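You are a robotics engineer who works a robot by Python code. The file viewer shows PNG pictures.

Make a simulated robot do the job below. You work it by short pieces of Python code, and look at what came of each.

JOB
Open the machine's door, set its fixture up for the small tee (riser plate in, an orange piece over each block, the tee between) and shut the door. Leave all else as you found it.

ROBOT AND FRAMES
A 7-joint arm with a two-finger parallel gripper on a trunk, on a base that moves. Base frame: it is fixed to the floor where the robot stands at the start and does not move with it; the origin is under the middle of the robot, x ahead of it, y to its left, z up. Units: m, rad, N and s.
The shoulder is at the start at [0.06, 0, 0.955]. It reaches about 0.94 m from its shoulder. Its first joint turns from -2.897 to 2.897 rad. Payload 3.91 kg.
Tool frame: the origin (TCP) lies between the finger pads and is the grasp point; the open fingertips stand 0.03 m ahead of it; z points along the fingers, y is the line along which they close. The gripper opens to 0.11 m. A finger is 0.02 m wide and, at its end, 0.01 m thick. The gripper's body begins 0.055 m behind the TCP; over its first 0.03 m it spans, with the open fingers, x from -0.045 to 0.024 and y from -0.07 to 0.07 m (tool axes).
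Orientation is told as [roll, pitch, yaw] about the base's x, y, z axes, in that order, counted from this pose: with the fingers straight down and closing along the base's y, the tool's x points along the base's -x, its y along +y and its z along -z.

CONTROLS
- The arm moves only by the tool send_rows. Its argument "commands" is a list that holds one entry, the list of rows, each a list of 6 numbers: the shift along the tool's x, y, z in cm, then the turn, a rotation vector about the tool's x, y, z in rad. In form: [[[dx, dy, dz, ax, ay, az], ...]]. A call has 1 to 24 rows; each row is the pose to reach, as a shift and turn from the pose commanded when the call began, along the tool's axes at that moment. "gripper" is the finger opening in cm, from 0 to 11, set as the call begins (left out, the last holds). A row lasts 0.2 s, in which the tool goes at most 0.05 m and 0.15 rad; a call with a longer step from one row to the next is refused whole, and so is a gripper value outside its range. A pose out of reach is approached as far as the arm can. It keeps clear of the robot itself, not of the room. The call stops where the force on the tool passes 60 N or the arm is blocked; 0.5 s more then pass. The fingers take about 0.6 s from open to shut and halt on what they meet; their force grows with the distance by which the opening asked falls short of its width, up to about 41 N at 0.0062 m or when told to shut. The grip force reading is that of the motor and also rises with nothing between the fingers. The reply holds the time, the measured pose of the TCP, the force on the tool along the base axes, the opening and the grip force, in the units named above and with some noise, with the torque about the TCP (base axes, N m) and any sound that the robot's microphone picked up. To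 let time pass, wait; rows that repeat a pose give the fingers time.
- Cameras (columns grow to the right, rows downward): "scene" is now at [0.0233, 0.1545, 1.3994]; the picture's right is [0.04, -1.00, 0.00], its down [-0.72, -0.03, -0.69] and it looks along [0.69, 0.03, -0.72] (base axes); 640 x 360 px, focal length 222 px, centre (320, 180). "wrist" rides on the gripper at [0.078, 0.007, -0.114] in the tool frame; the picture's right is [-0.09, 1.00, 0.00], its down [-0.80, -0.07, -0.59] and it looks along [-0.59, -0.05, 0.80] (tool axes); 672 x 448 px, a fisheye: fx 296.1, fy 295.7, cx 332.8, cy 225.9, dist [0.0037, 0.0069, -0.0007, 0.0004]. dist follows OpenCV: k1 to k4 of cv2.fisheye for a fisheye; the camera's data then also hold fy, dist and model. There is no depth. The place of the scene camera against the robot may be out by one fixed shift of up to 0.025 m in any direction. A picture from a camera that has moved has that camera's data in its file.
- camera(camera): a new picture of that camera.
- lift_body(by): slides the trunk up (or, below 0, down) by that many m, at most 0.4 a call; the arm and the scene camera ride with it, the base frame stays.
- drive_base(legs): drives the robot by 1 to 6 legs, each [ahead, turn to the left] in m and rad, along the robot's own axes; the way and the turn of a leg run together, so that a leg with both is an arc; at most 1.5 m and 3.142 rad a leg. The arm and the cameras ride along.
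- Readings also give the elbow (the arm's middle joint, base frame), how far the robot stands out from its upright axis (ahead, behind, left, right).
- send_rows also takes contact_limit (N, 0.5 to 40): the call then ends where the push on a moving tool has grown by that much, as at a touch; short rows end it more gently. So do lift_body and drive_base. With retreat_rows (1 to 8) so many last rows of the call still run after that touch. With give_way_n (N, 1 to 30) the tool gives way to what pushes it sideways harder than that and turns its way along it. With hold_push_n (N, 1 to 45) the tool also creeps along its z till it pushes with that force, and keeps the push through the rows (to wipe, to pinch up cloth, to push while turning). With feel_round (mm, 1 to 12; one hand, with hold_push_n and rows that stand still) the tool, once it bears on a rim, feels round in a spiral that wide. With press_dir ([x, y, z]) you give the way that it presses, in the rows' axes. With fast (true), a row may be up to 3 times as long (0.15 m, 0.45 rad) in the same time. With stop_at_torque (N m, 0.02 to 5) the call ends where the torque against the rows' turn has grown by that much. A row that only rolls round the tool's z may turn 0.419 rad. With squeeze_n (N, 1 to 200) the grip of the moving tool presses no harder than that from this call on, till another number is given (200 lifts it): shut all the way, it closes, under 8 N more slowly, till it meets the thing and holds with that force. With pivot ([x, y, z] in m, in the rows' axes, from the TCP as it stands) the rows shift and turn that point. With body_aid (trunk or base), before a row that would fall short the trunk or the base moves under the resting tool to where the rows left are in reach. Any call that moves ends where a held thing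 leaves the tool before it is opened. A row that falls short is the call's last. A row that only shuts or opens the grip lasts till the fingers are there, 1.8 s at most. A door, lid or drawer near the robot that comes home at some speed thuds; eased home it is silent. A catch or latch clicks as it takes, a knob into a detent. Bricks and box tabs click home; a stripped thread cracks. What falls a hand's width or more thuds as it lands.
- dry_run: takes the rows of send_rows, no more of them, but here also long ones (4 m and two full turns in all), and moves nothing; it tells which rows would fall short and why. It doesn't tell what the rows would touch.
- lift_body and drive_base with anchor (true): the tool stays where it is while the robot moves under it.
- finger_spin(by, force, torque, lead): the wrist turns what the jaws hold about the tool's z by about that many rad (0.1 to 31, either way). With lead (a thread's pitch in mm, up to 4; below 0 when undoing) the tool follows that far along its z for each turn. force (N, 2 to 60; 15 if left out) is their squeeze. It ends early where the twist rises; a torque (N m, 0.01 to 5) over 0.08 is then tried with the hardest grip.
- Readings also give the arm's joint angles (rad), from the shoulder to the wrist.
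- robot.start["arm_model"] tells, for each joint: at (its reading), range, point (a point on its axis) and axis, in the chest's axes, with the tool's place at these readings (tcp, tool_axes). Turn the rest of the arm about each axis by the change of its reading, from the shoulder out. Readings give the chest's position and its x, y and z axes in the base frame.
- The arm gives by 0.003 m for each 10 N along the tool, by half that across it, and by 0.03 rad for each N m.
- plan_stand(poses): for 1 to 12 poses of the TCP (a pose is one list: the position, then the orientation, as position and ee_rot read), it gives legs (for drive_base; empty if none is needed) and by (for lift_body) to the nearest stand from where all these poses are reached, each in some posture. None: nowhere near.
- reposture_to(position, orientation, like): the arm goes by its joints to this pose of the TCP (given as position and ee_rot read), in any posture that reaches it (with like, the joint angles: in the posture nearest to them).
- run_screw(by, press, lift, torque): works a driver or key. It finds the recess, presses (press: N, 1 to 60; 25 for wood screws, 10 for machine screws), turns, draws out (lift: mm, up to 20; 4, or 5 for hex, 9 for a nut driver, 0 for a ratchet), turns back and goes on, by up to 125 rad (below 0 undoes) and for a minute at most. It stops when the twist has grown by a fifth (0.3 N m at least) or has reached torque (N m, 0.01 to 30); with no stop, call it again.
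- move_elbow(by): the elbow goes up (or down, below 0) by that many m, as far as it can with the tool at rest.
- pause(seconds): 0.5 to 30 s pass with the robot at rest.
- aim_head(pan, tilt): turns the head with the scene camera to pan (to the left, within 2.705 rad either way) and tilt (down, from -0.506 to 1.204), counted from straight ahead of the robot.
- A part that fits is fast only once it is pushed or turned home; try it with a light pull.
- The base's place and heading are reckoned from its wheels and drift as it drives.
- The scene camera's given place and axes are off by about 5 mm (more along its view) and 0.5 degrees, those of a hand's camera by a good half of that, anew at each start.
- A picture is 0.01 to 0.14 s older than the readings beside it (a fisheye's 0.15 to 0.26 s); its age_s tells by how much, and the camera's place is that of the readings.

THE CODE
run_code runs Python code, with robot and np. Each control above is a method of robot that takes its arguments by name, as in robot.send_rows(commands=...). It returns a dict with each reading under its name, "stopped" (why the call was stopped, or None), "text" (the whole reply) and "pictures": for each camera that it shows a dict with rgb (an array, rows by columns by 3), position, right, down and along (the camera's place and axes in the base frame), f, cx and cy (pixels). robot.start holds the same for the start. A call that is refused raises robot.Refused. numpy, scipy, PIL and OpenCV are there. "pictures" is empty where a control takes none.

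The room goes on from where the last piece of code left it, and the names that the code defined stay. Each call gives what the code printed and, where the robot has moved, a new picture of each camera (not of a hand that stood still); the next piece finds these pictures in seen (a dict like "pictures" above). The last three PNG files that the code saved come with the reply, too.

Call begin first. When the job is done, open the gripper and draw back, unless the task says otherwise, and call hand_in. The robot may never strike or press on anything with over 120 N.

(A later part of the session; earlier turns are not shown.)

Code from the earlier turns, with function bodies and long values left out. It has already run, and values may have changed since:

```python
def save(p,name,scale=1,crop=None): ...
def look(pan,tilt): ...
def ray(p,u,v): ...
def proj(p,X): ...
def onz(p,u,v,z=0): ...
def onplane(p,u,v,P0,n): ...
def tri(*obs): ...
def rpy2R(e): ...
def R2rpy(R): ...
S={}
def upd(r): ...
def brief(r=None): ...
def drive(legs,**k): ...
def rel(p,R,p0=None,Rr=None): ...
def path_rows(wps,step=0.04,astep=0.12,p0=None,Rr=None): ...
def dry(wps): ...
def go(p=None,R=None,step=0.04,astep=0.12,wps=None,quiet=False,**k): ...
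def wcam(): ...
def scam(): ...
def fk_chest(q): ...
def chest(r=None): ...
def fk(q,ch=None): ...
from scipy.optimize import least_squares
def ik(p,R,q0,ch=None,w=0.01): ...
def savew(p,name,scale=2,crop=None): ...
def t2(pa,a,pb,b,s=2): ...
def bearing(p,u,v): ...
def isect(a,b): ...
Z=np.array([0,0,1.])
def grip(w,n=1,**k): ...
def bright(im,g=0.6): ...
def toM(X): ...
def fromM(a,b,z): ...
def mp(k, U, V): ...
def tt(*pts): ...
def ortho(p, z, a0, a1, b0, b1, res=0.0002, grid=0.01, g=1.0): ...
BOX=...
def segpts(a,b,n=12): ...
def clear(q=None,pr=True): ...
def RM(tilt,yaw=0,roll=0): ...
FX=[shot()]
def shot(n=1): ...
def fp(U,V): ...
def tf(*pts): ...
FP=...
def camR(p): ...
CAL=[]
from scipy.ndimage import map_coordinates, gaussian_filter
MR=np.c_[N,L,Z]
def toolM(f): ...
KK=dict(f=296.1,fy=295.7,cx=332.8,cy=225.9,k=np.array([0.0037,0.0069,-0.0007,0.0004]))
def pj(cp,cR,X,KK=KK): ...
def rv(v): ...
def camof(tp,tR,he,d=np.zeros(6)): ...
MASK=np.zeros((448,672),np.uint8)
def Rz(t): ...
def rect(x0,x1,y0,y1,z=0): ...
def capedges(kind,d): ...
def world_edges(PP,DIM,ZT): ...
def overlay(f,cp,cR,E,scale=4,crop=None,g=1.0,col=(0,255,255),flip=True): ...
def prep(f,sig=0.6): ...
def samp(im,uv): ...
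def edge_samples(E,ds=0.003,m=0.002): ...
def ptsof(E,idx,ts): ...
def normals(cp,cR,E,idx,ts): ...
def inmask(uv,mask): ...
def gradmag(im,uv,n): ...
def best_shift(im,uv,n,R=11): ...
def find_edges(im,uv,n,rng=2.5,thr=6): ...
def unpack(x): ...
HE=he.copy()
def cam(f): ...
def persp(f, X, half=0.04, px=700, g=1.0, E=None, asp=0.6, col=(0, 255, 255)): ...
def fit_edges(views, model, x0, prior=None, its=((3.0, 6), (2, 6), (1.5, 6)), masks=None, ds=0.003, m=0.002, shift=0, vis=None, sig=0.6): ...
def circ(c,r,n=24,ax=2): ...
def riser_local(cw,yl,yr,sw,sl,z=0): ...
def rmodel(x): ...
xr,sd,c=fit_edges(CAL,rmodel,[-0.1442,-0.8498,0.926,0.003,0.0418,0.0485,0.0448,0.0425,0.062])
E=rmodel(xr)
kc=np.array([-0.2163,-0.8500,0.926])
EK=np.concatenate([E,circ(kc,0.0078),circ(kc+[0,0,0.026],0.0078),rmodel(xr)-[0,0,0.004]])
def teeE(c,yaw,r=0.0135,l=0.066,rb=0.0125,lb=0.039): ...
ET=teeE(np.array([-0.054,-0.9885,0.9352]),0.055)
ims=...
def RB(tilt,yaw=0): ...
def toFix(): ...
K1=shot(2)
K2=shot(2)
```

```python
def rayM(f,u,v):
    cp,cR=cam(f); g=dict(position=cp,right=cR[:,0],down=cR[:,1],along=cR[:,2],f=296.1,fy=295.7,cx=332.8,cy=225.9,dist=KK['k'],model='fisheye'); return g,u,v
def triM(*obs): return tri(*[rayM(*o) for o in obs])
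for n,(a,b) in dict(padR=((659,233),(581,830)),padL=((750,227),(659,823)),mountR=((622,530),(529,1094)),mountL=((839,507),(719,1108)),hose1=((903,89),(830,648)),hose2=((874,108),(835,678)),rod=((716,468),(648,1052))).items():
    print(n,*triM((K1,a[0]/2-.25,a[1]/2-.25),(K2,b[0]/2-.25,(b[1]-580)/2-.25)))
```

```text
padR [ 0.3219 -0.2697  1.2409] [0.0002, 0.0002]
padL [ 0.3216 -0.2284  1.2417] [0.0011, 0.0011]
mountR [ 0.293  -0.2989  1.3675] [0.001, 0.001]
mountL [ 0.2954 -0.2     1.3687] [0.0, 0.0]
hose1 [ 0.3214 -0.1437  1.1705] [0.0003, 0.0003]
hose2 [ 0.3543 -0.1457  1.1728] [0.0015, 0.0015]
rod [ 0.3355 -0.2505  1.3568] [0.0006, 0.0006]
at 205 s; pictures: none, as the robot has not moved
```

```python
BOX['pad']=([0.321,-0.271,1.240],[0.355,-0.227,1.37]); BOX['mount']=([0.292,-0.30,1.366],[0.6,-0.199,1.8]); BOX['hose']=([0.314,-0.151,1.163],[0.362,-0.05,1.27])
go(fromM(0.05,-0.22,1.16),RM(0.85),quiet=True)
go(wps=[(S['p'],RM(0.85)@Rz(-k*np.pi/4)) for k in (1,2,3,4)]); clear()
go(fromM(0.22,-0.25,1.10),RB(0.85)); clear()
B0=shot(3); print(cam(B0)[0])
save(bright(B0['rgb']),'a.png',2)
```

```text
t 213.4 pos [0.7584, 0.7483, 1.1588] rot [0.004, 0.852, 3.037] F [0.5, -0.3, -0.3] T [0.04, 0.02, 0.01] w 0.1099 gf 0.1 stopped None
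   q [-1.103, -0.274, -0.464, 2.122, -0.934, 0.714, -1.988] elbow [0.3118, 0.5839, 1.3578] base [0.2769, 0.6585, -0.121] trunk [-0.428, 0.182]
   >> joints allow a turn about the tool's z of: [5.76, -1.047]
   clear {'door': (0.136, 'wrist'), 'handle': (0.187, 'fore2'), 'pad': (0.281, 'wrist'), 'mount': (0.29, 'wrist'), 'jamb': (0.243, 'wrist'), 'shelf': (0.361, 'upper'), 'hose': (0.28, 'wrist')} tcpM [ 0.0519 -0.2226  1.1588] elbowM [-0.3748 -0.4341  1.3578]
t 215.4 pos [0.9243, 0.7035, 1.0992] rot [-0.003, 0.847, 3.04] F [0.3, -0.6, -0.1] T [-0.01, -0.02, 0.02] w 0.1099 gf 0.0 stopped None
   q [-0.773, 0.218, -0.578, 1.833, -0.197, 0.298, -2.738] elbow [0.4403, 0.7016, 1.3466] base [0.2769, 0.6585, -0.121] trunk [-0.428, 0.182]
   >> joints allow a turn about the tool's z of: [6.283, -0.524]
   clear {'door': (0.089, 'fore2'), 'handle': (0.149, 'fore'), 'pad': (0.134, 'wrist'), 'mount': (0.199, 'wrist'), 'jamb': (0.262, 'fore2'), 'shelf': (0.362, 'upper'), 'hose': (0.133, 'wrist')} tcpM [ 0.2216 -0.2498  1.0992] elbowM [-0.2607 -0.3013  1.3469]
[ 0.1867 -0.2574  1.2334]
at 216 s; pictures: scene, wrist, a.png
```

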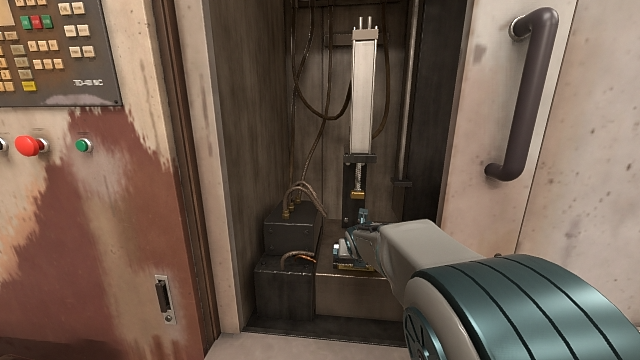

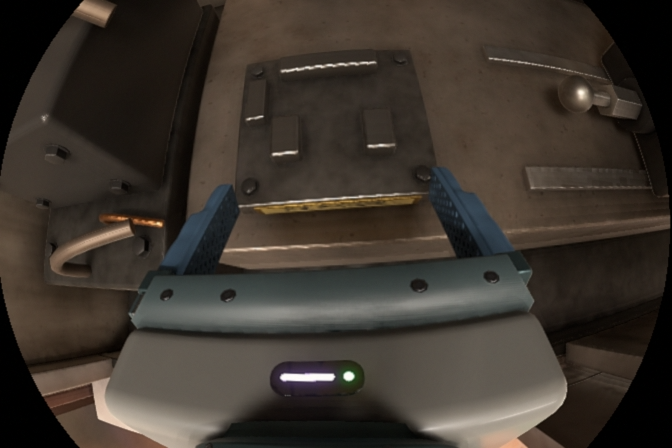

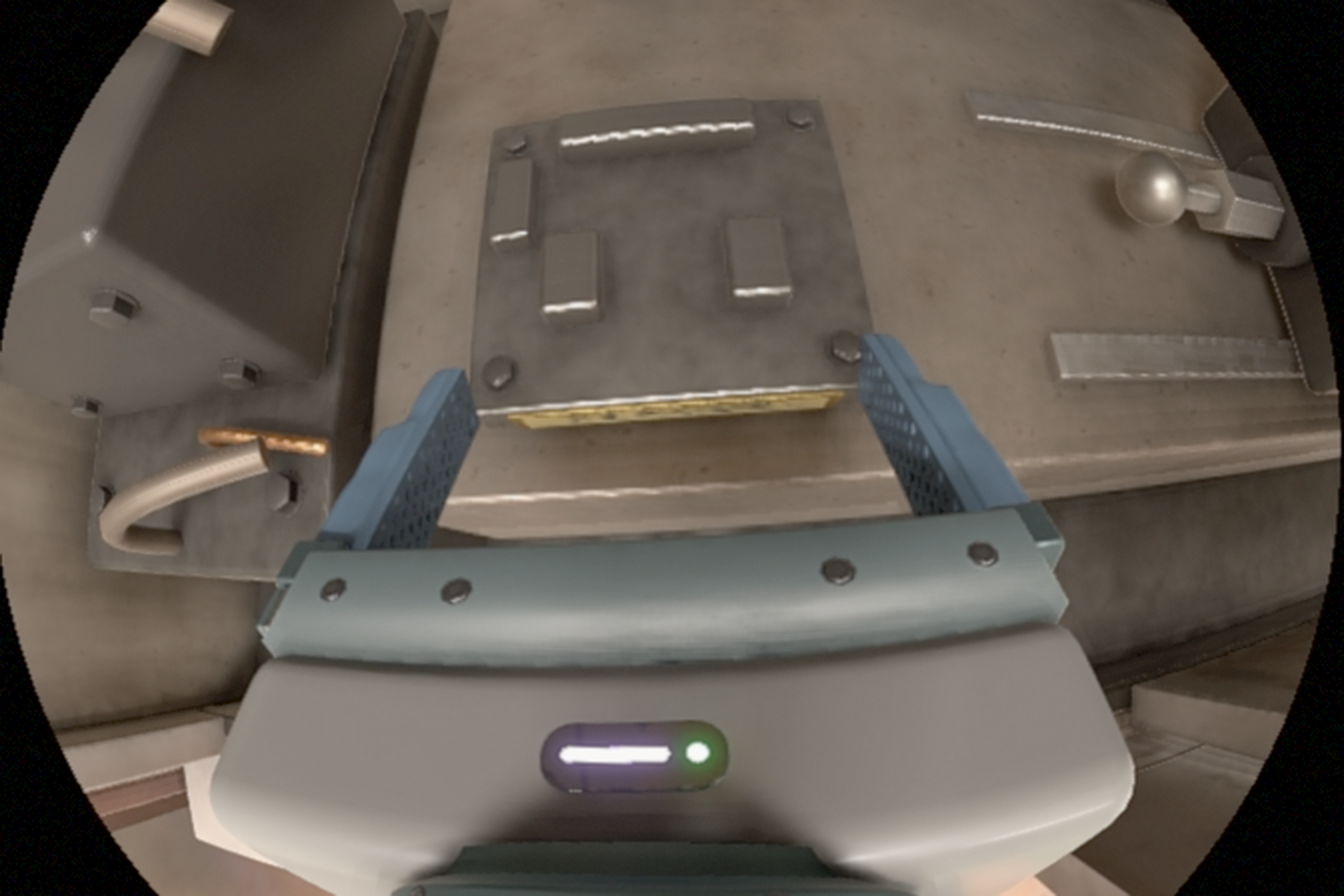

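```python
BV=[B0]
for a,b,z in [(0.28,-0.245,1.095),(0.27,-0.30,1.095),(0.26,-0.205,1.095)]:
    r=go(fromM(a,b,z),RB(0.85),contact_limit=5,quiet=True); print(r['stopped']); clear()
    if r['stopped']: break
    BV.append(shot(4))
go(fromM(0.18,-0.25,1.12),RB(0.85),quiet=True)
ims=[persp(f,[0.32,-0.25,1.05],0.085,g=0.55,asp=0.95) for f in BV]
save(np.vstack([np.hstack(ims[2*i:2*i+2]) for i in range(2)]),'a.png')
```

```text
None
   clear {'door': (0.089, 'fore2'), 'handle': (0.134, 'fore'), 'pad': (0.089, 'wrist'), 'mount': (0.163, 'fore2'), 'jamb': (0.255, 'fore2'), 'shelf': (0.363, 'upper'), 'hose': (0.085, 'wrist')} tcpM [ 0.2799 -0.2449  1.0954] elbowM [-0.2088 -0.2931  1.3274]
None
   clear {'door': (0.037, 'fore2'), 'handle': (0.093, 'fore'), 'pad': (0.097, 'wrist'), 'mount': (0.167, 'fore2'), 'jamb': (0.31, 'fore2'), 'shelf': (0.363, 'upper'), 'hose': (0.133, 'wrist')} tcpM [ 0.2698 -0.2984  1.0952] elbowM [-0.2168 -0.3356  1.339 ]
None
   clear {'door': (0.119, 'fore2'), 'handle': (0.149, 'fore'), 'pad': (0.104, 'wrist'), 'mount': (0.175, 'wrist'), 'jamb': (0.216, 'fore2'), 'shelf': (0.363, 'upper'), 'hose': (0.078, 'wrist')} tcpM [ 0.2604 -0.2055  1.0966] elbowM [-0.2201 -0.2922  1.3342]
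at 229 s; pictures: scene, wrist, a.png
```

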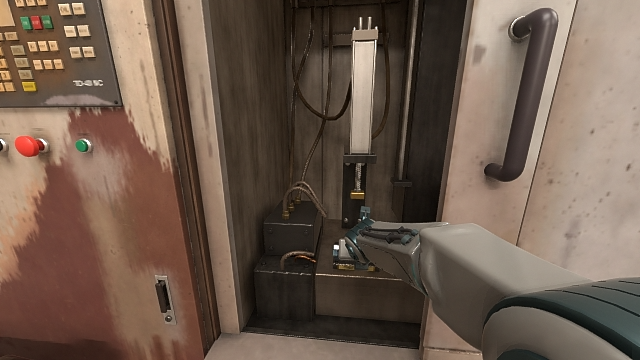

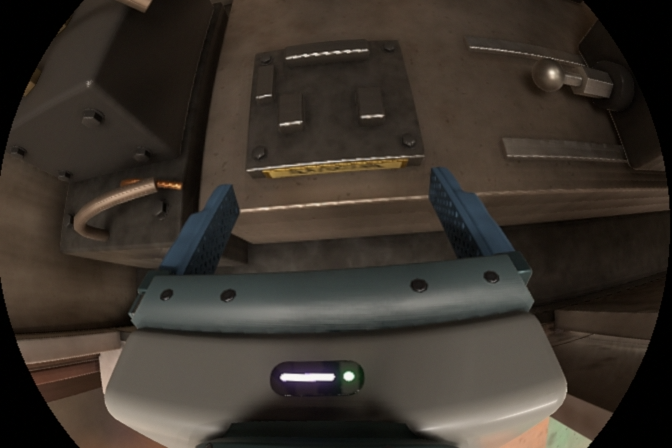

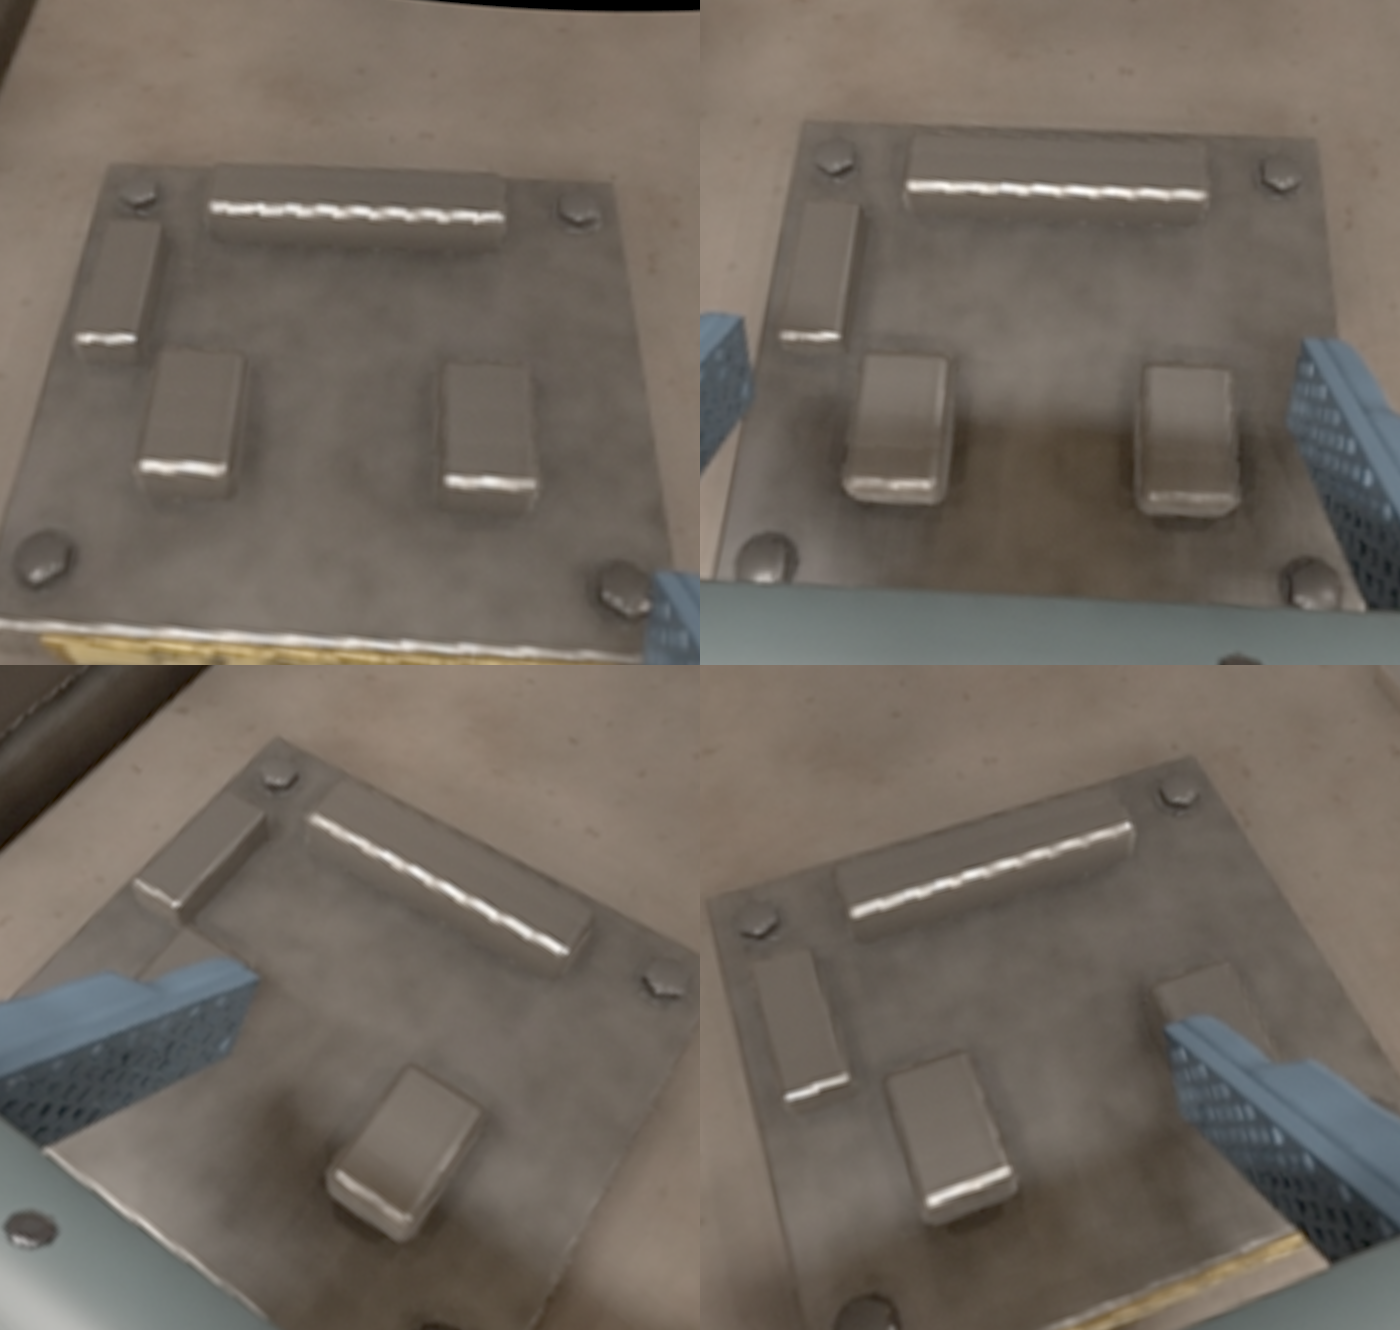

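```python
def rbox_edges(cp,x0,x1,y0,y1,z0,z1,r,bottom=True):
    # 4 edges: silhouette on the far sides, foot line on the near sides
    E=[];kind=[]
    for nrm,c,(pa,pb) in [((1,0),x1,((x1-r,y0+r),(x1-r,y1-r))),((-1,0),x0,((x0+r,y0+r),(x0+r,y1-r))),((0,1),y1,((x0+r,y1-r),(x1-r,y1-r))),((0,-1),y0,((x0+r,y0+r),(x1-r,y0+r)))]:
        n=np.array([*nrm,0.]); h=(cp[0] if nrm[0] else cp[1]); out=(h-c)*sum(nrm)
        zc=z1-r if out<0 else z0+r
        A=np.array([*pa,zc]);B=np.array([*pb,zc]); v=cp-A; v2=np.array([v@n,v[2]]); v2/=np.linalg.norm(v2)
        off=r*(v2[1]*n-v2[0]*Z)
        E.append((A+off,B+off)); kind.append(out<0)
    return np.array(E),np.array(kind)
FD=dict(px0=-0.083,px1=0.058,py=0.075,pt=0.018,h=0.014,r=0.002,fx0=-0.056,fx1=-0.0215,fy0=0.0215,fy1=0.0445,bx0=0.0215,bx1=0.041,by=0.0405,ex=0.0205,ey0=0.050,ey1=0.0635,lbl=0.059,lz0=-0.0165,lz1=-0.003,lx=0.0005)
def fix_edges(cp,d):
    E=[];use=[]
    e,k=rbox_edges(cp,d['px0'],d['px1'],-d['py'],d['py'],-d['pt'],0,0.0015); E+=list(e); use+=list(k)
    for b in [(d['fx0'],d['fx1'],d['fy0'],d['fy1']),(d['fx0'],d['fx1'],-d['fy1'],-d['fy0']),(d['bx0'],d['bx1'],-d['by'],d['by']),(-d['ex'],d['ex'],d['ey0'],d['ey1'])]:
        e,k=rbox_edges(cp,*b,0,d['h'],d['r']); E+=list(e); use+=[True]*4
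    x=d['px0']-d['lx']; l=d['lbl']
    c=[(x,-l,d['lz0']),(x,l,d['lz0']),(x,l,d['lz1']),(x,-l,d['lz1'])]
    E+=[(c[i],c[(i+1)%4]) for i in range(4)]; use+=[cp[0]<x-0.05]*4
    return np.array(E,float),np.array(use)
FO=np.array([0.3365,-0.2505,1.0425,0.0])
def fixE(cp,FO,d):
    R=Rz(FO[3]); E,u=fix_edges(R.T@(cp-FO[:3]),d); return E@R.T+FO[:3],u
FV=FX[1:5]+BV
ims=[]
for f in [FV[i] for i in (0,1,4,5)]:
    E,u=fixE(cam(f)[0],FO,FD); ims.append(persp(f,[0.315,-0.25,1.045],0.095,g=0.55,asp=0.9,E=E[u]))
save(np.vstack([np.hstack(ims[2*i:2*i+2]) for i in range(2)]),'a.png')
```

```text
at 229 s; pictures: a.png
```

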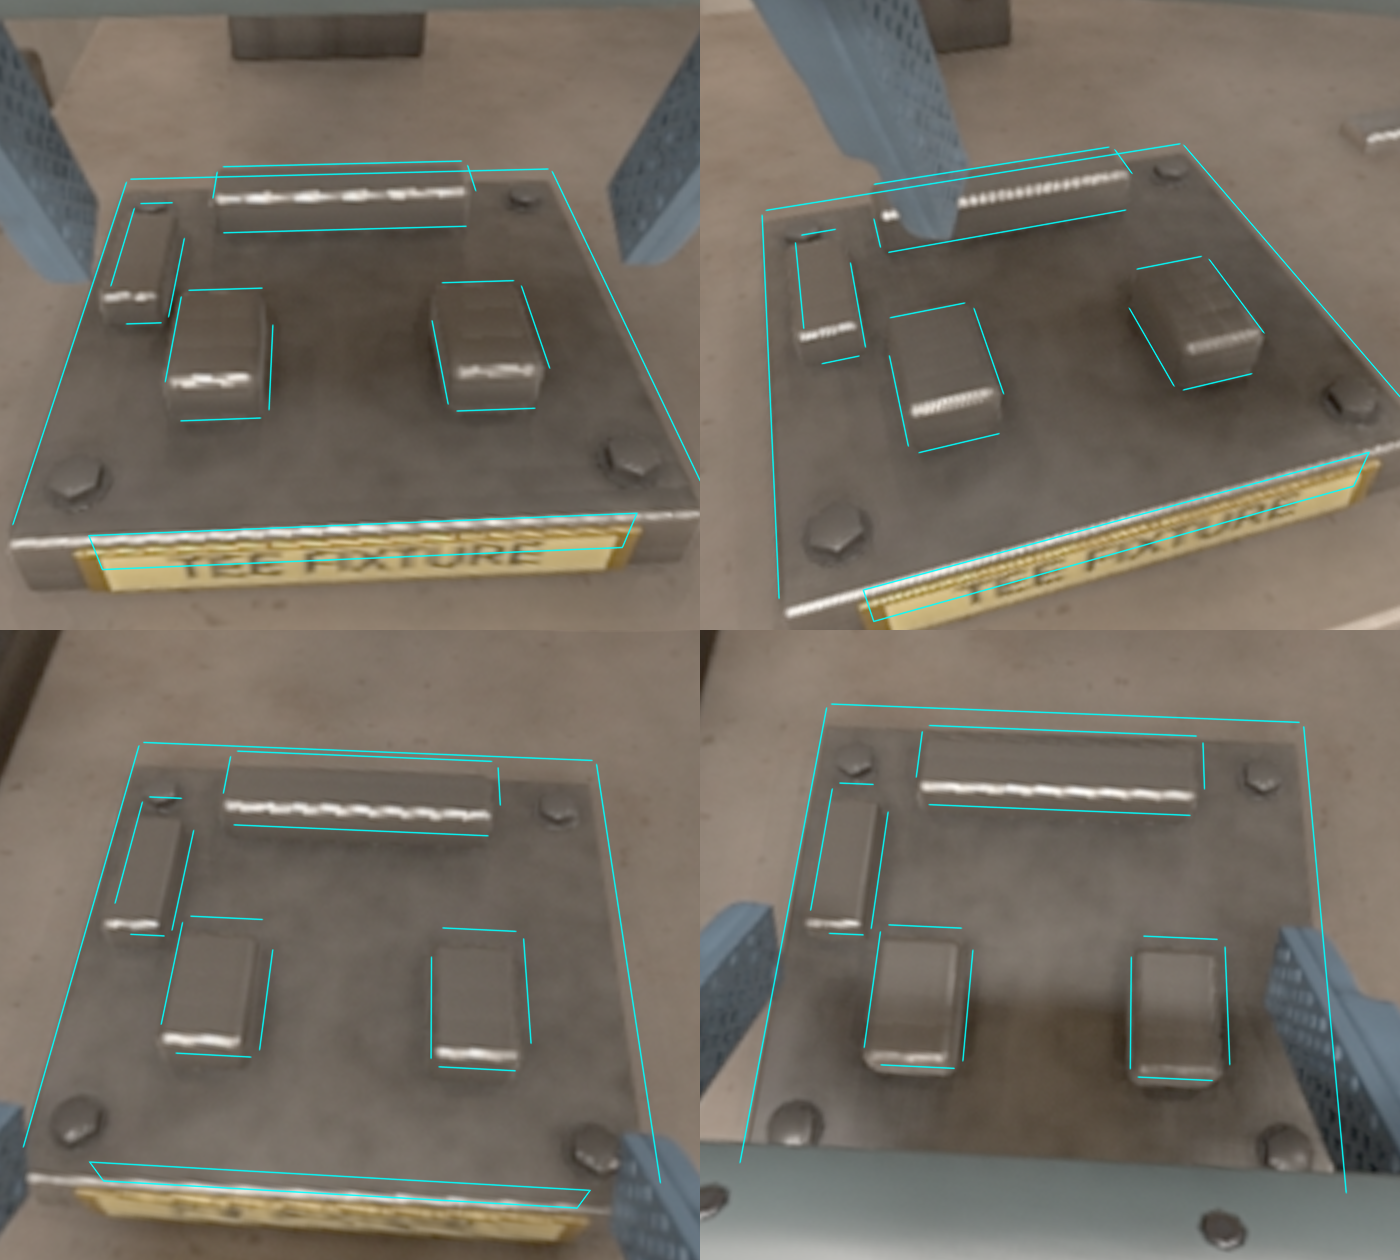

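```python
OB=[]
for n,v in FP.items():
    for q in v:
        f,u,w=fp(*q); OB.append((n,[id(x) for x in FV].index(id(f)),u,w))
cl=[dict(boltBL=(139,194),boltBR=(578,210),boltFL=(43,558),boltFR=(624,586),cBL=(108,164),cBR=(612,184),hlL=(182,467),hlR=(490,483),hlE=(106,339),hlB=(357,212)),
dict(boltBL=(835,158),boltBR=(1279,173),boltFL=(766,558),boltFR=(1310,585),cBL=(805,121),cBR=(1315,139),hlL=(893,485),hlR=(1190,496),hlE=(811,335),hlB=(1056,190)),
dict(boltBL=(278,773),boltBR=(661,981),cBL=(278,737),hlE=(157,895),hlR=(364,1193)),
dict(boltBL=(759,918),boltBR=(1178,793),cBL=(706,896),cBR=(1195,756),hlE=(817,1088),hlL=(967,1186))]
for j,(f,c) in enumerate(zip(BV,cl)):
    persp(f,[0.32,-0.25,1.05],0.085,asp=0.95)
    for n,(U,V) in c.items():
        o,d=persp.inv(U-700*(j%2),V-665*(j//2)); u,w=pj(*cam(f),o+d*0.2)[0]; OB.append((n,4+j,u,w))
pn=list(FP); TMF=[toolM(f) for f in FV]
x0=np.r_[np.concatenate([tf(*FP[n])[0] for n in pn]),np.zeros(6*len(FV)),HE]
def res(x):
    X=x[:3*len(pn)].reshape(-1,3); dv=x[3*len(pn):-6].reshape(-1,6); he=x[-6:]
    cs=[camof(*tm,he,d) for tm,d in zip(TMF,dv)]
    r=[(pj(*cs[j],X[pn.index(n)])[0]-[u,w])/(1.0 if n[:2]=='hl' else 0.6) for n,j,u,w in OB]
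    return np.r_[np.concatenate(r),(dv/[.0006,.0006,.0006,.0015,.0015,.0015]).ravel(),(he-HE)/[.0005,.0005,.001,.0013,.001,.002]]
s=least_squares(res,x0,x_scale=0.001,loss='soft_l1'); print(s.cost,len(s.fun))
XF=dict(zip(pn,s.x[:3*len(pn)].reshape(-1,3))); dvF=s.x[3*len(pn):-6].reshape(-1,6)
for n in pn: print(n,XF[n]*1000)
print(dvF*1000,s.x[-6:]*1000,HE*1000)
for f,tm,d in zip(FV,TMF,dvF): f['cam']=camof(*tm,s.x[-6:],d)
```

```text
31.27046104164583 204
boltFL [ 264.8765 -187.6401 1042.9188]
boltFR [ 264.6037 -311.0426 1043.8582]
boltBL [ 373.8486 -187.5677 1043.2307]
boltBR [ 373.7684 -311.0997 1043.0093]
cFL [ 251.6569 -175.8095 1039.421 ]
cFR [ 251.0897 -323.2655 1039.9636]
cBL [ 389.2918 -175.5614 1039.0094]
cBR [ 388.0135 -323.258  1039.8304]
hlL [ 281.3104 -216.6758 1054.6487]
hlR [ 280.8899 -282.0869 1056.0407]
hlE [ 316.9464 -191.7987 1051.0625]
hlB [ 359.0048 -249.8022 1054.281 ]
[[ 0.1828 -0.4044 -0.2879 -0.3248  0.139   0.163 ]
 [-0.2506  0.1169 -1.0553 -0.0299  0.5432 -0.6291]
 [ 0.1631  0.0899  0.217   0.0156 -0.2596  0.5246]
 [ 0.1169  0.3929 -0.1333  0.1816 -0.0517  0.3774]
 [ 2.0159 -0.1537  0.1601  0.1514 -0.6242 -0.7614]
 [-0.4068  0.1527  1.0152  0.3524  0.0466 -0.5993]
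 [-0.0719 -0.3719  0.3229 -0.0567 -0.2063  0.3171]
 [-0.497   0.1224 -0.2729 -0.0917  0.3315  0.5184]] [ 2.1102  1.146  -2.1552 -0.0274  2.1502  0.8572] [ 1.6757  0.9907 -2.382  -0.0649  1.6113  1.2456]
at 229 s; pictures: none, as the robot has not moved
```

```python
FD.update(px0=-0.086,px1=0.053,py=0.0745,h=0.0155,fx0=-0.0565,fx1=-0.0215,bx0=0.0215,bx1=0.040,by=0.040,ey0=0.051,ey1=0.065,lbl=0.060,lz0=-0.020,lz1=-0.003,pt=0.02)
FO=np.array([0.3365,-0.2494,1.040,-0.001])
def seg_edges(f,cp,cR,E,use,rng,mask=MASK,nseg=3,thr=0.6):
    # edge position from the profile averaged along each piece of an edge
    if 'sq' not in f:
        im=f.get('f32',f['rgb'].astype(np.float32)); f['sq']=np.stack([gaussian_filter(255*(im[...,c]/255)**0.55,0.5) for c in range(3)],-1)
    out=[]; s=np.arange(-rng-0.5,rng+0.5+1e-6,0.125)
    for i in np.where(use)[0]:
        l=np.linalg.norm(E[i,1]-E[i,0]); ns=max(1,int(round(l/0.018)))
        for k in range(ns):
            t=0.06+0.88*(k+np.linspace(0.05,0.95,12))/ns; uv,n=normals(cp,cR,E,np.full(12,i),t)
            if not inmask(uv,mask).all(): continue
            pr=samp(f['sq'],uv[:,None]+s[None,:,None]*n[:,None]).mean(0)
            g=np.linalg.norm(pr[8:]-pr[:-8],axis=1); g=gaussian_filter(g,2,mode='nearest'); j=np.argmax(g)
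            if 0<j<len(g)-1 and g[j]>thr:
                tm=t.mean(); u0,n0=normals(cp,cR,E,np.array([i]),np.array([tm])); out.append((i,tm,u0[0]+s[4+j]*n0[0],n0[0],g[j]))
    return out
fk_=[k for k in FD if k not in('pt',)]
def unp(x):
    d=dict(FD); d.update(zip(fk_,x[4:4+len(fk_)])); return x[:4],d,x[4+len(fk_):].reshape(-1,6)
HEF=s.x[-6:].copy()
xi=np.r_[FO,[FD[k] for k in fk_],dvF.ravel()]; x=xi.copy()
for it,rng in enumerate([2.5,2,1.5]):
    fo,d,dv=unp(x); obs=[]
    for f,tm,dd in zip(FV,TMF,dv):
        cp,cR=camof(*tm,HEF,dd); E,u=fixE(cp,fo,d); o=seg_edges(f,cp,cR,E,u,rng)
        obs.append([np.array(z) for z in zip(*o)])
    def res(x):
        fo,d,dv=unp(x); r=[]
        for (i,t,q,n,g),tm,dd in zip(obs,TMF,dv):
            cp,cR=camof(*tm,HEF,dd); E,u=fixE(cp,fo,d); r.append(((pj(cp,cR,ptsof(E,i,t))-q)*n).sum(1)/0.5)
        r.append(((dv-dvF)/[.0003,.0003,.0003,.001,.001,.001]).ravel())
        r.append((x-xi)[4:4+len(fk_)]/[0.0007 if k in('r','lx') else 0.003 for k in fk_]); r.append([(d['fx1']+d['bx0'])/0.0001,(fo[2]-1.040)/0.001])
        return np.concatenate(r)
    s2=least_squares(res,x,x_scale=0.001,loss='soft_l1',max_nfev=20); x=s2.x; print(s2.cost,len(s2.fun))
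fo,d,dv=unp(x); print(fo*1000,{k:round(float(v)*1000,1) for k,v in d.items()})
for f,tm,dd in zip(FV,TMF,dv): f['cam']=camof(*tm,HEF,dd)
ims=[]
for f in [FV[i] for i in (0,1,5,6)]:
    E,u=fixE(cam(f)[0],fo,d); ims.append(persp(f,[0.315,-0.25,1.045],0.085,g=0.55,asp=0.9,E=E[u]))
save(np.vstack([np.hstack(ims[2*i:2*i+2]) for i in range(2)]),'a.png')
```

```text
218.95819741203442 450
167.9323570512308 450
114.15709128591567 445
[ 335.7155 -249.3982 1040.6587    1.3446] {'px0': -86.5, 'px1': 53.3, 'py': 74.5, 'pt': 20.0, 'h': 15.8, 'r': 3.7, 'fx0': -56.1, 'fx1': -21.9, 'fy0': 21.8, 'fy1': 44.3, 'bx0': 21.9, 'bx1': 40.7, 'by': 40.0, 'ex': 19.9, 'ey0': 49.1, 'ey1': 64.7, 'lbl': 59.8, 'lz0': -17.4, 'lz1': 2.0, 'lx': 0.5}
at 229 s; pictures: a.png
```

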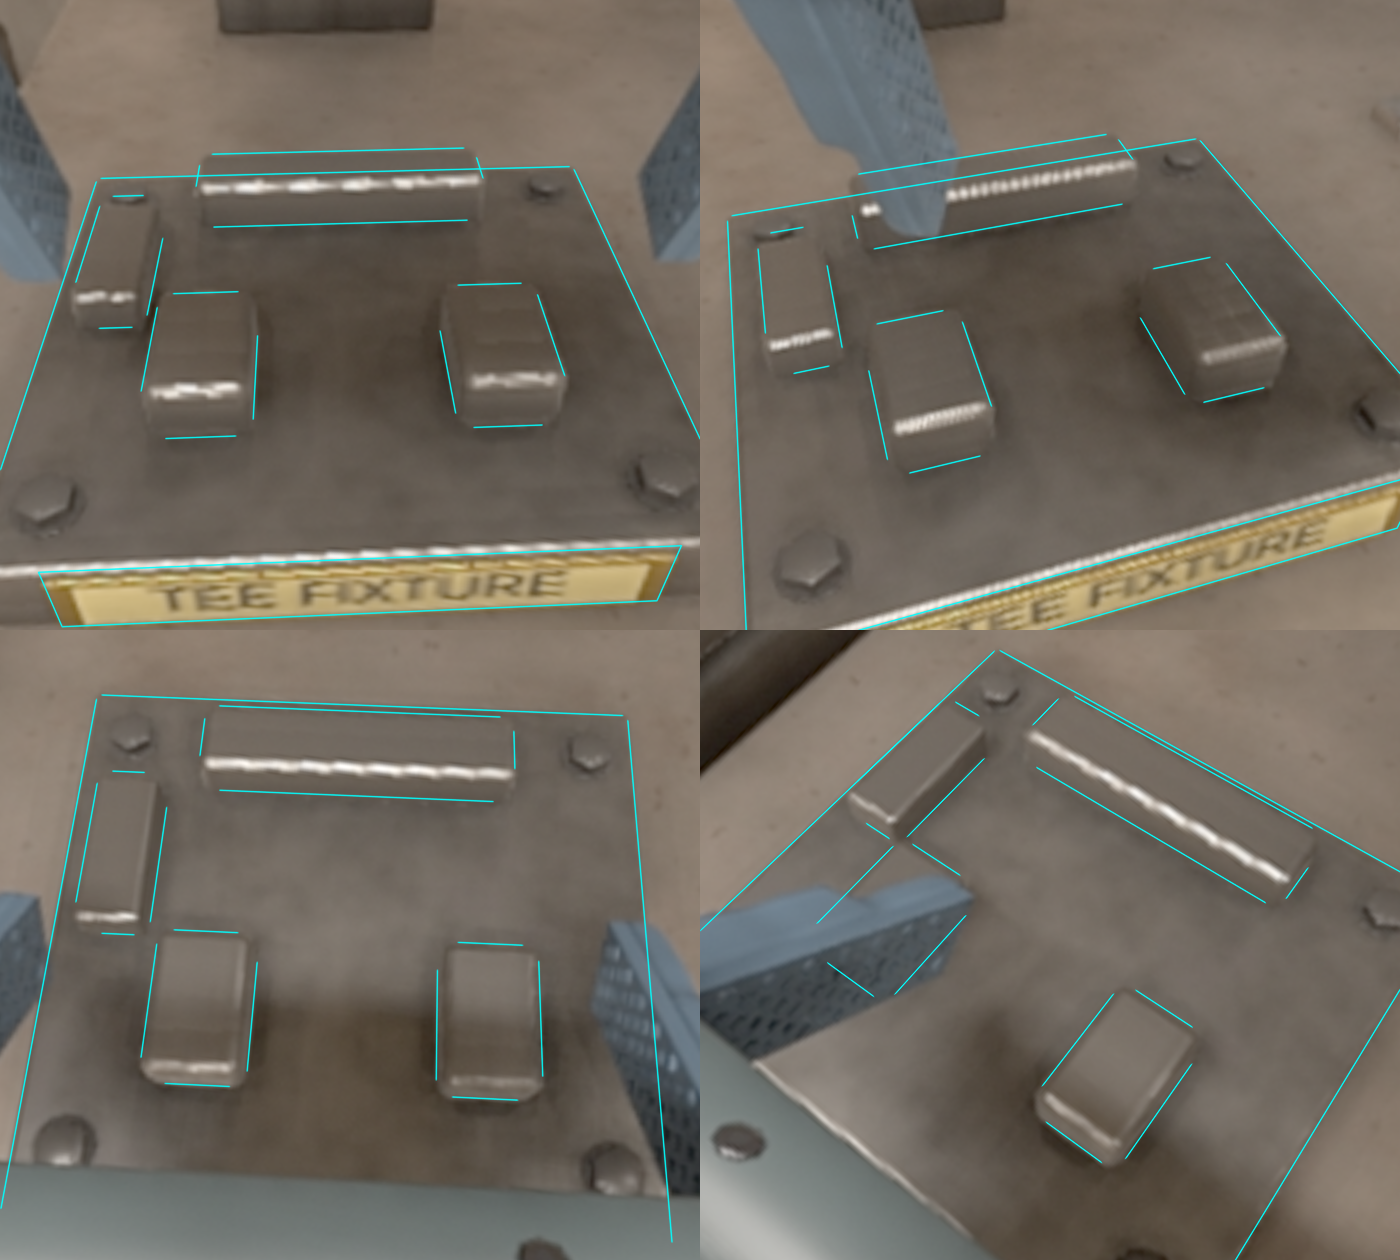

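```python
FD.update(d); FO=fo.copy(); FD.update(eh=0.012,er=0.002,ey0=0.0505,ey1=0.064,ex0=-0.02,ex1=0.02); FD.pop('ex')
def fix_edges(cp,d):
    E=[];use=[]
    e,k=rbox_edges(cp,d['px0'],d['px1'],-d['py'],d['py'],-d['pt'],0,0.0015); E+=list(e); use+=list(k)
    for b in [(d['fx0'],d['fx1'],d['fy0'],d['fy1']),(d['fx0'],d['fx1'],-d['fy1'],-d['fy0']),(d['bx0'],d['bx1'],-d['by'],d['by'])]:
        e,k=rbox_edges(cp,*b,0,d['h'],d['r']); E+=list(e); use+=[True]*4
    e,k=rbox_edges(cp,d['ex0'],d['ex1'],d['ey0'],d['ey1'],0,d['eh'],d['er']); E+=list(e); use+=[True]*4
    x=d['px0']-d['lx']; l=d['lbl']
    c=[(x,-l,d['lz0']),(x,l,d['lz0']),(x,l,d['lz1']),(x,-l,d['lz1'])]
    E+=[(c[i],c[(i+1)%4]) for i in range(4)]; use+=[cp[0]<x-0.05]*4
    return np.array(E,float),np.array(use)
fk_=[k for k in FD if k not in('pt',)]
xi=np.r_[FO,[FD[k] for k in fk_],dv.ravel()]; x=xi.copy()
for it,rng in enumerate([1.5,1.5,1.2]):
    fo,d,dv=unp(x); obs=[]
    for f,tm,dd in zip(FV,TMF,dv):
        cp,cR=camof(*tm,HEF,dd); E,u=fixE(cp,fo,d); o=seg_edges(f,cp,cR,E,u,rng)
        obs.append([np.array(z) for z in zip(*o)])
    s2=least_squares(res,x,x_scale=0.001,loss='soft_l1',max_nfev=20); x=s2.x; print(s2.cost,len(s2.fun))
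fo,d,dv=unp(x); print(fo*1000,{k:round(float(v)*1000,1) for k,v in d.items()})
for f,tm,dd in zip(FV,TMF,dv): f['cam']=camof(*tm,HEF,dd)
ims=[]
for f in [FV[i] for i in (0,1,4,5,6,7)]:
    E,u=fixE(cam(f)[0],fo,d); im=persp(f,[0.335,-0.197,1.047],0.028,px=480,g=0.45,asp=1.1,E=E[u]); ims.append(np.clip((im.astype(float)-70)*2,0,255).astype(np.uint8))
save(np.vstack([np.hstack(ims[3*i:3*i+3]) for i in range(2)]),'a.png')
```

```text
85.80701449715643 412
82.09714430648377 410
70.00789809315677 416
[ 335.5252 -249.378  1040.5779    1.2111] {'px0': -86.3, 'px1': 53.5, 'py': 74.6, 'pt': 20.0, 'h': 16.3, 'r': 4.4, 'fx0': -56.2, 'fx1': -21.8, 'fy0': 21.7, 'fy1': 44.3, 'bx0': 21.8, 'bx1': 40.4, 'by': 39.9, 'ey0': 49.2, 'ey1': 64.5, 'lbl': 59.8, 'lz0': -17.3, 'lz1': 2.1, 'lx': 0.5, 'eh': 13.4, 'er': 3.7, 'ex0': -20.0, 'ex1': 19.3}
at 229 s; pictures: a.png
```

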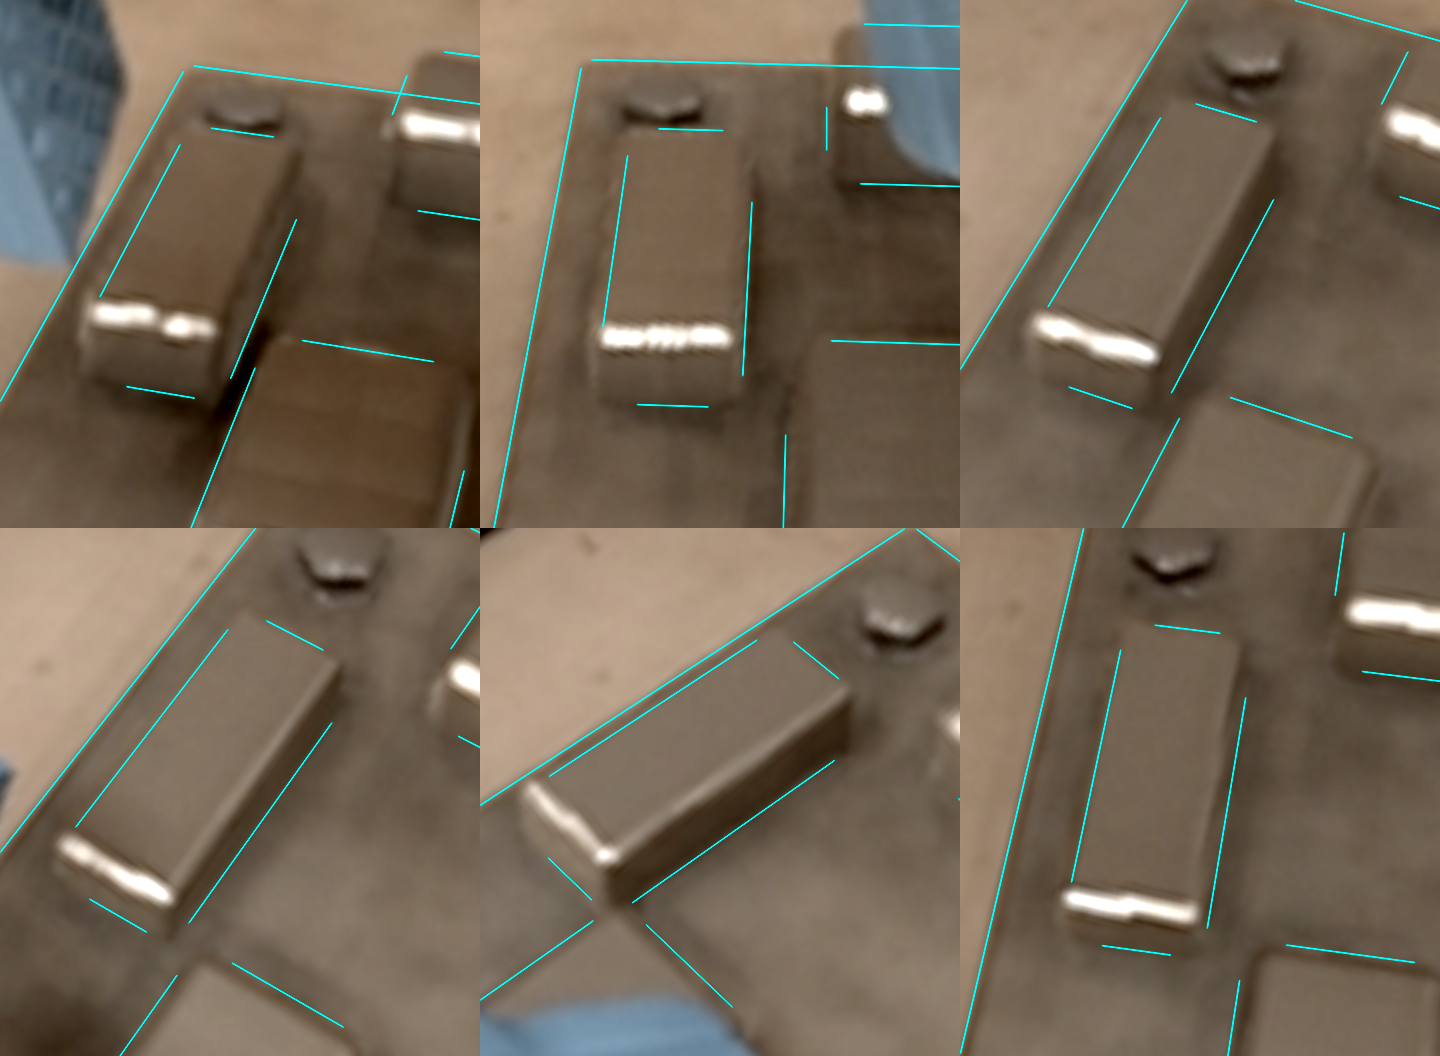

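```python
FD.update(d); FO=fo.copy(); HE=0.5*(HE+HEF)
go(fromM(0.03,-0.22,1.16),RB(0.85),quiet=True)
go(wps=[(S['p'],RM(0.85)@Rz(-k*np.pi/4)) for k in (3,2,1,0)],quiet=True); clear()
def toShelf(t=0.3,z=1.08,g=None):
    k={} if g is None else dict(gripper=g)
    go(wps=[(fromM(-0.07,-0.27,1.15),RM(max(t,0.4))),(fromM(-0.13,-0.55,1.13),RM(t)),(fromM(-0.17,-0.8,z),RM(t))],quiet=True,**k); clear()
toShelf(0.35,g=4)
KN=np.array([-0.2163,-0.8500,0.926])
go(fromM(KN[0]-0.004,KN[1],1.0),RM(0.35)); 
f=shot(2); print(toolM(f)[0])
save(persp(f,[-0.19,-0.85,0.94],0.08,E=EK,asp=0.9,px=900),'a.png')
```

```text
clear {'door': (0.143, 'wrist'), 'handle': (0.213, 'fore2'), 'pad': (0.301, 'wrist'), 'mount': (0.306, 'wrist'), 'jamb': (0.247, 'wrist'), 'shelf': (0.363, 'upper'), 'hose': (0.3, 'wrist')} tcpM [ 0.0304 -0.2222  1.1592] elbowM [-0.4452 -0.3458  1.3563]
   clear {'door': (0.185, 'wrist'), 'handle': (0.344, 'fore2'), 'pad': (0.656, 'upper'), 'mount': (0.675, 'wrist'), 'jamb': (0.517, 'upper'), 'shelf': (0.158, 'wrist'), 'hose': (0.652, 'upper')} tcpM [-0.1632 -0.8004  1.0801] elbowM [-0.5284 -0.6198  1.2113]
t 243.8 pos [0.4224, 0.1534, 0.9992] rot [0.001, -0.349, -0.105] F [0.2, -0.2, 0.3] T [-0.02, 0.0, 0.01] w 0.0394 gf 0.0 stopped None
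   q [-0.815, -1.093, -1.457, 1.728, -0.885, 1.309, -0.602] elbow [0.1036, 0.4111, 1.1619] base [0.2769, 0.6585, -0.121] trunk [-0.428, 0.182]
   >> joints allow a turn about the tool's z of: [4.363, -2.618]
[-0.2203 -0.8495  0.9995]
at 244 s; pictures: scene, wrist, a.png
```

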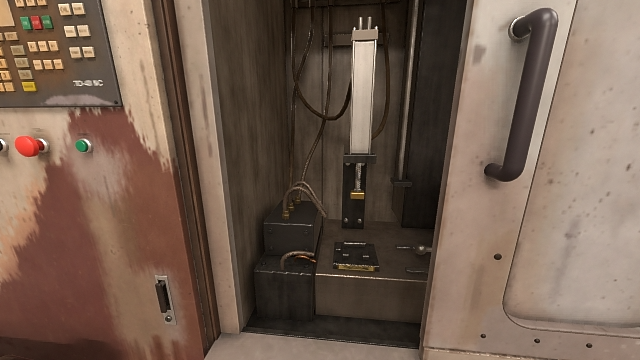

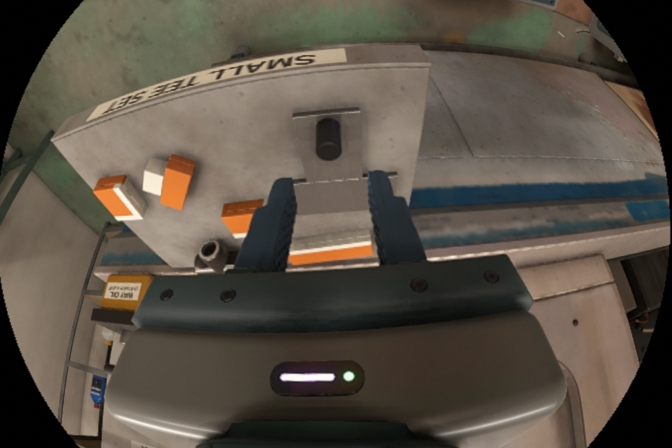

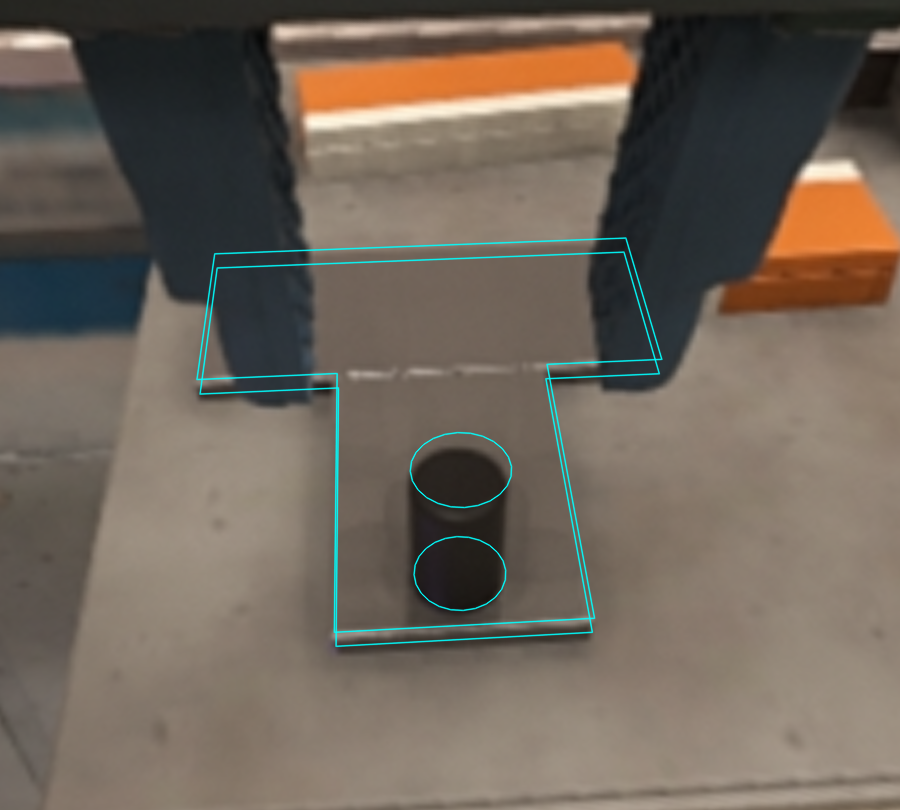

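```python
def mv(d=(0,0,0),w=(0,0,0),step=0.01,astep=0.08,quiet=False,hold=1,**k):
    d=MR@np.array(d,float); w=MR@np.array(w,float); R=S['R']
    n=max(1,int(np.ceil(max(np.linalg.norm(d)/step,np.linalg.norm(w)/astep)-1e-9))); assert n+hold<=24
    full=np.r_[R.T@d*100,R.T@w]
    rows=[list(map(float,full*i/n)) for i in range(1,n+1)]; rows+=[rows[-1]]*hold
    r=upd(robot.send_rows(commands=[rows],**k))
    if not quiet: st()
    return r
def st():
    r=S['r']; ex=[l for l in r['text'].split('\n') if not l.startswith(('clock','position','ee_rot','contact_force','ft_torque','grip_width','gripper_force','joint','elbow','trunk travel','robot x','stands out','chest','head pan'))]
    print('t',r['clock'],'tcpM',np.round(toM(S['p'])*1000,1),'FM',np.round(MR.T@r['contact_force'],1),'TM',np.round(MR.T@r['ft_torque'],2),'w',r['grip_width'],'gf',r['gripper_force'],ex)
mv([0,0,0.9615-0.9995],contact_limit=6)
f=shot(2); print(toolM(f)[0]); RG0=f
save(persp(f,[-0.21,-0.85,0.94],0.045,asp=0.8,px=800,g=0.7),'a.png')
```

```text
t 246.3 tcpM [-223.  -849.1  963.1] FM [0.7 0.4 0.4] TM [0.02 0.01 0.  ] w 0.0394 gf 0.1 []
[-0.2223 -0.849   0.9632]
at 247 s; pictures: scene, wrist, a.png
```

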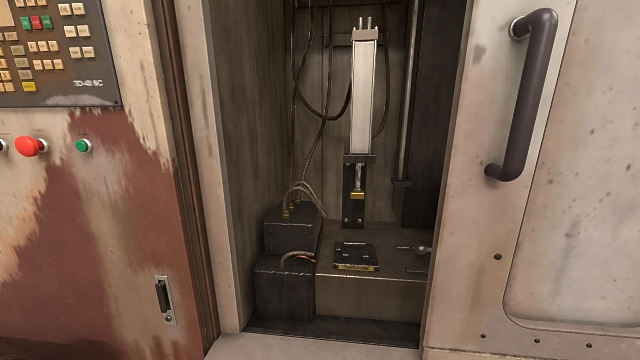

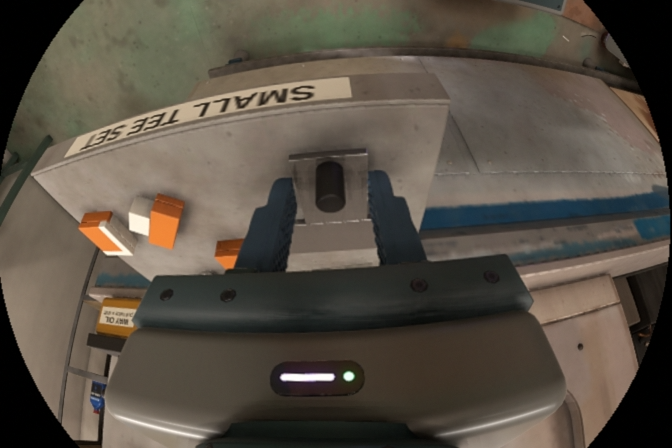

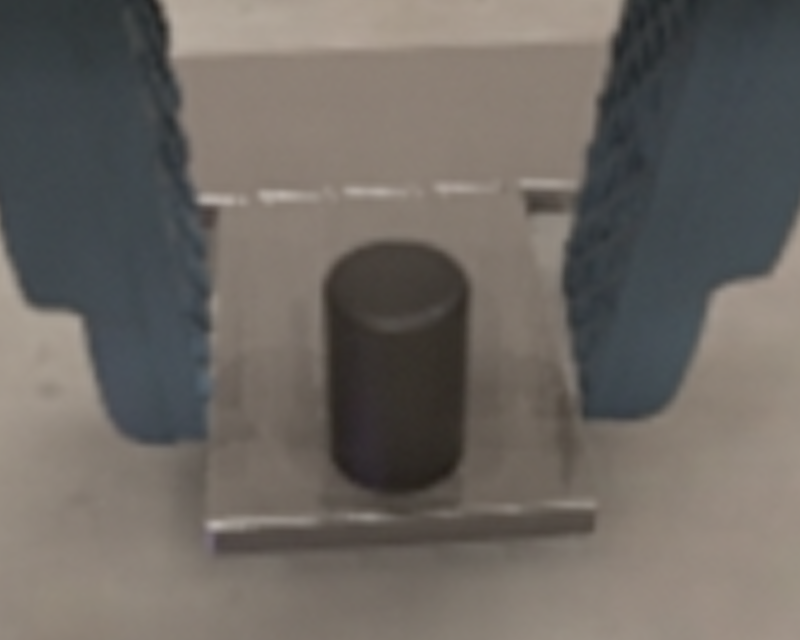

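```python
def grip(w,n=2,**k):
    r=upd(robot.send_rows(commands=[[[0,0,0,0,0,0]]*n],gripper=w,**k)); st(); return r
mv([0.002,0,-0.002],contact_limit=6)
grip(2.2); grip(0,3)
RG1=shot(2); print(toolM(RG1)[0])
mv([0,0,0.02],step=0.005)
RG2=shot(2); st()
save(np.vstack([g['rgb'][130:270,220:440][::-1,::-1] for g in (RG1,RG2)]),'a.png',4)
```

```text
t 247.4 tcpM [-220.5 -849.8  961.3] FM [ 0.1 -0.1  0. ] TM [-0.    0.02 -0.01] w 0.0394 gf 0.1 []
t 248.2 tcpM [-220.6 -849.8  961. ] FM [-0.3  1.1  0.6] TM [0.01 0.01 0.08] w 0.0215 gf 0.0 ['mean force: [-0.38, -0.11, 0.3]']
t 249.2 tcpM [-220.5 -850.   961.2] FM [-0.1 -0.  -1. ] TM [0.02 0.04 0.05] w 0.0149 gf 40.6 ['mean force: [-0.02, 0.22, -0.18]']
[-0.2203 -0.8501  0.9612]
t 251.1 tcpM [-219.6 -851.2  979.9] FM [-0.5 -0.3 -2.9] TM [0.04 0.11 0.02] w 0.0149 gf 41.6 []
t 251.6 tcpM [-219.5 -851.2  979.9] FM [-0.8  0.  -2.2] TM [-0.02  0.16  0.  ] w 0.0149 gf 40.8 ['mean force: [0.41, -0.32, -2.87]']
at 252 s; pictures: scene, wrist, a.png
```

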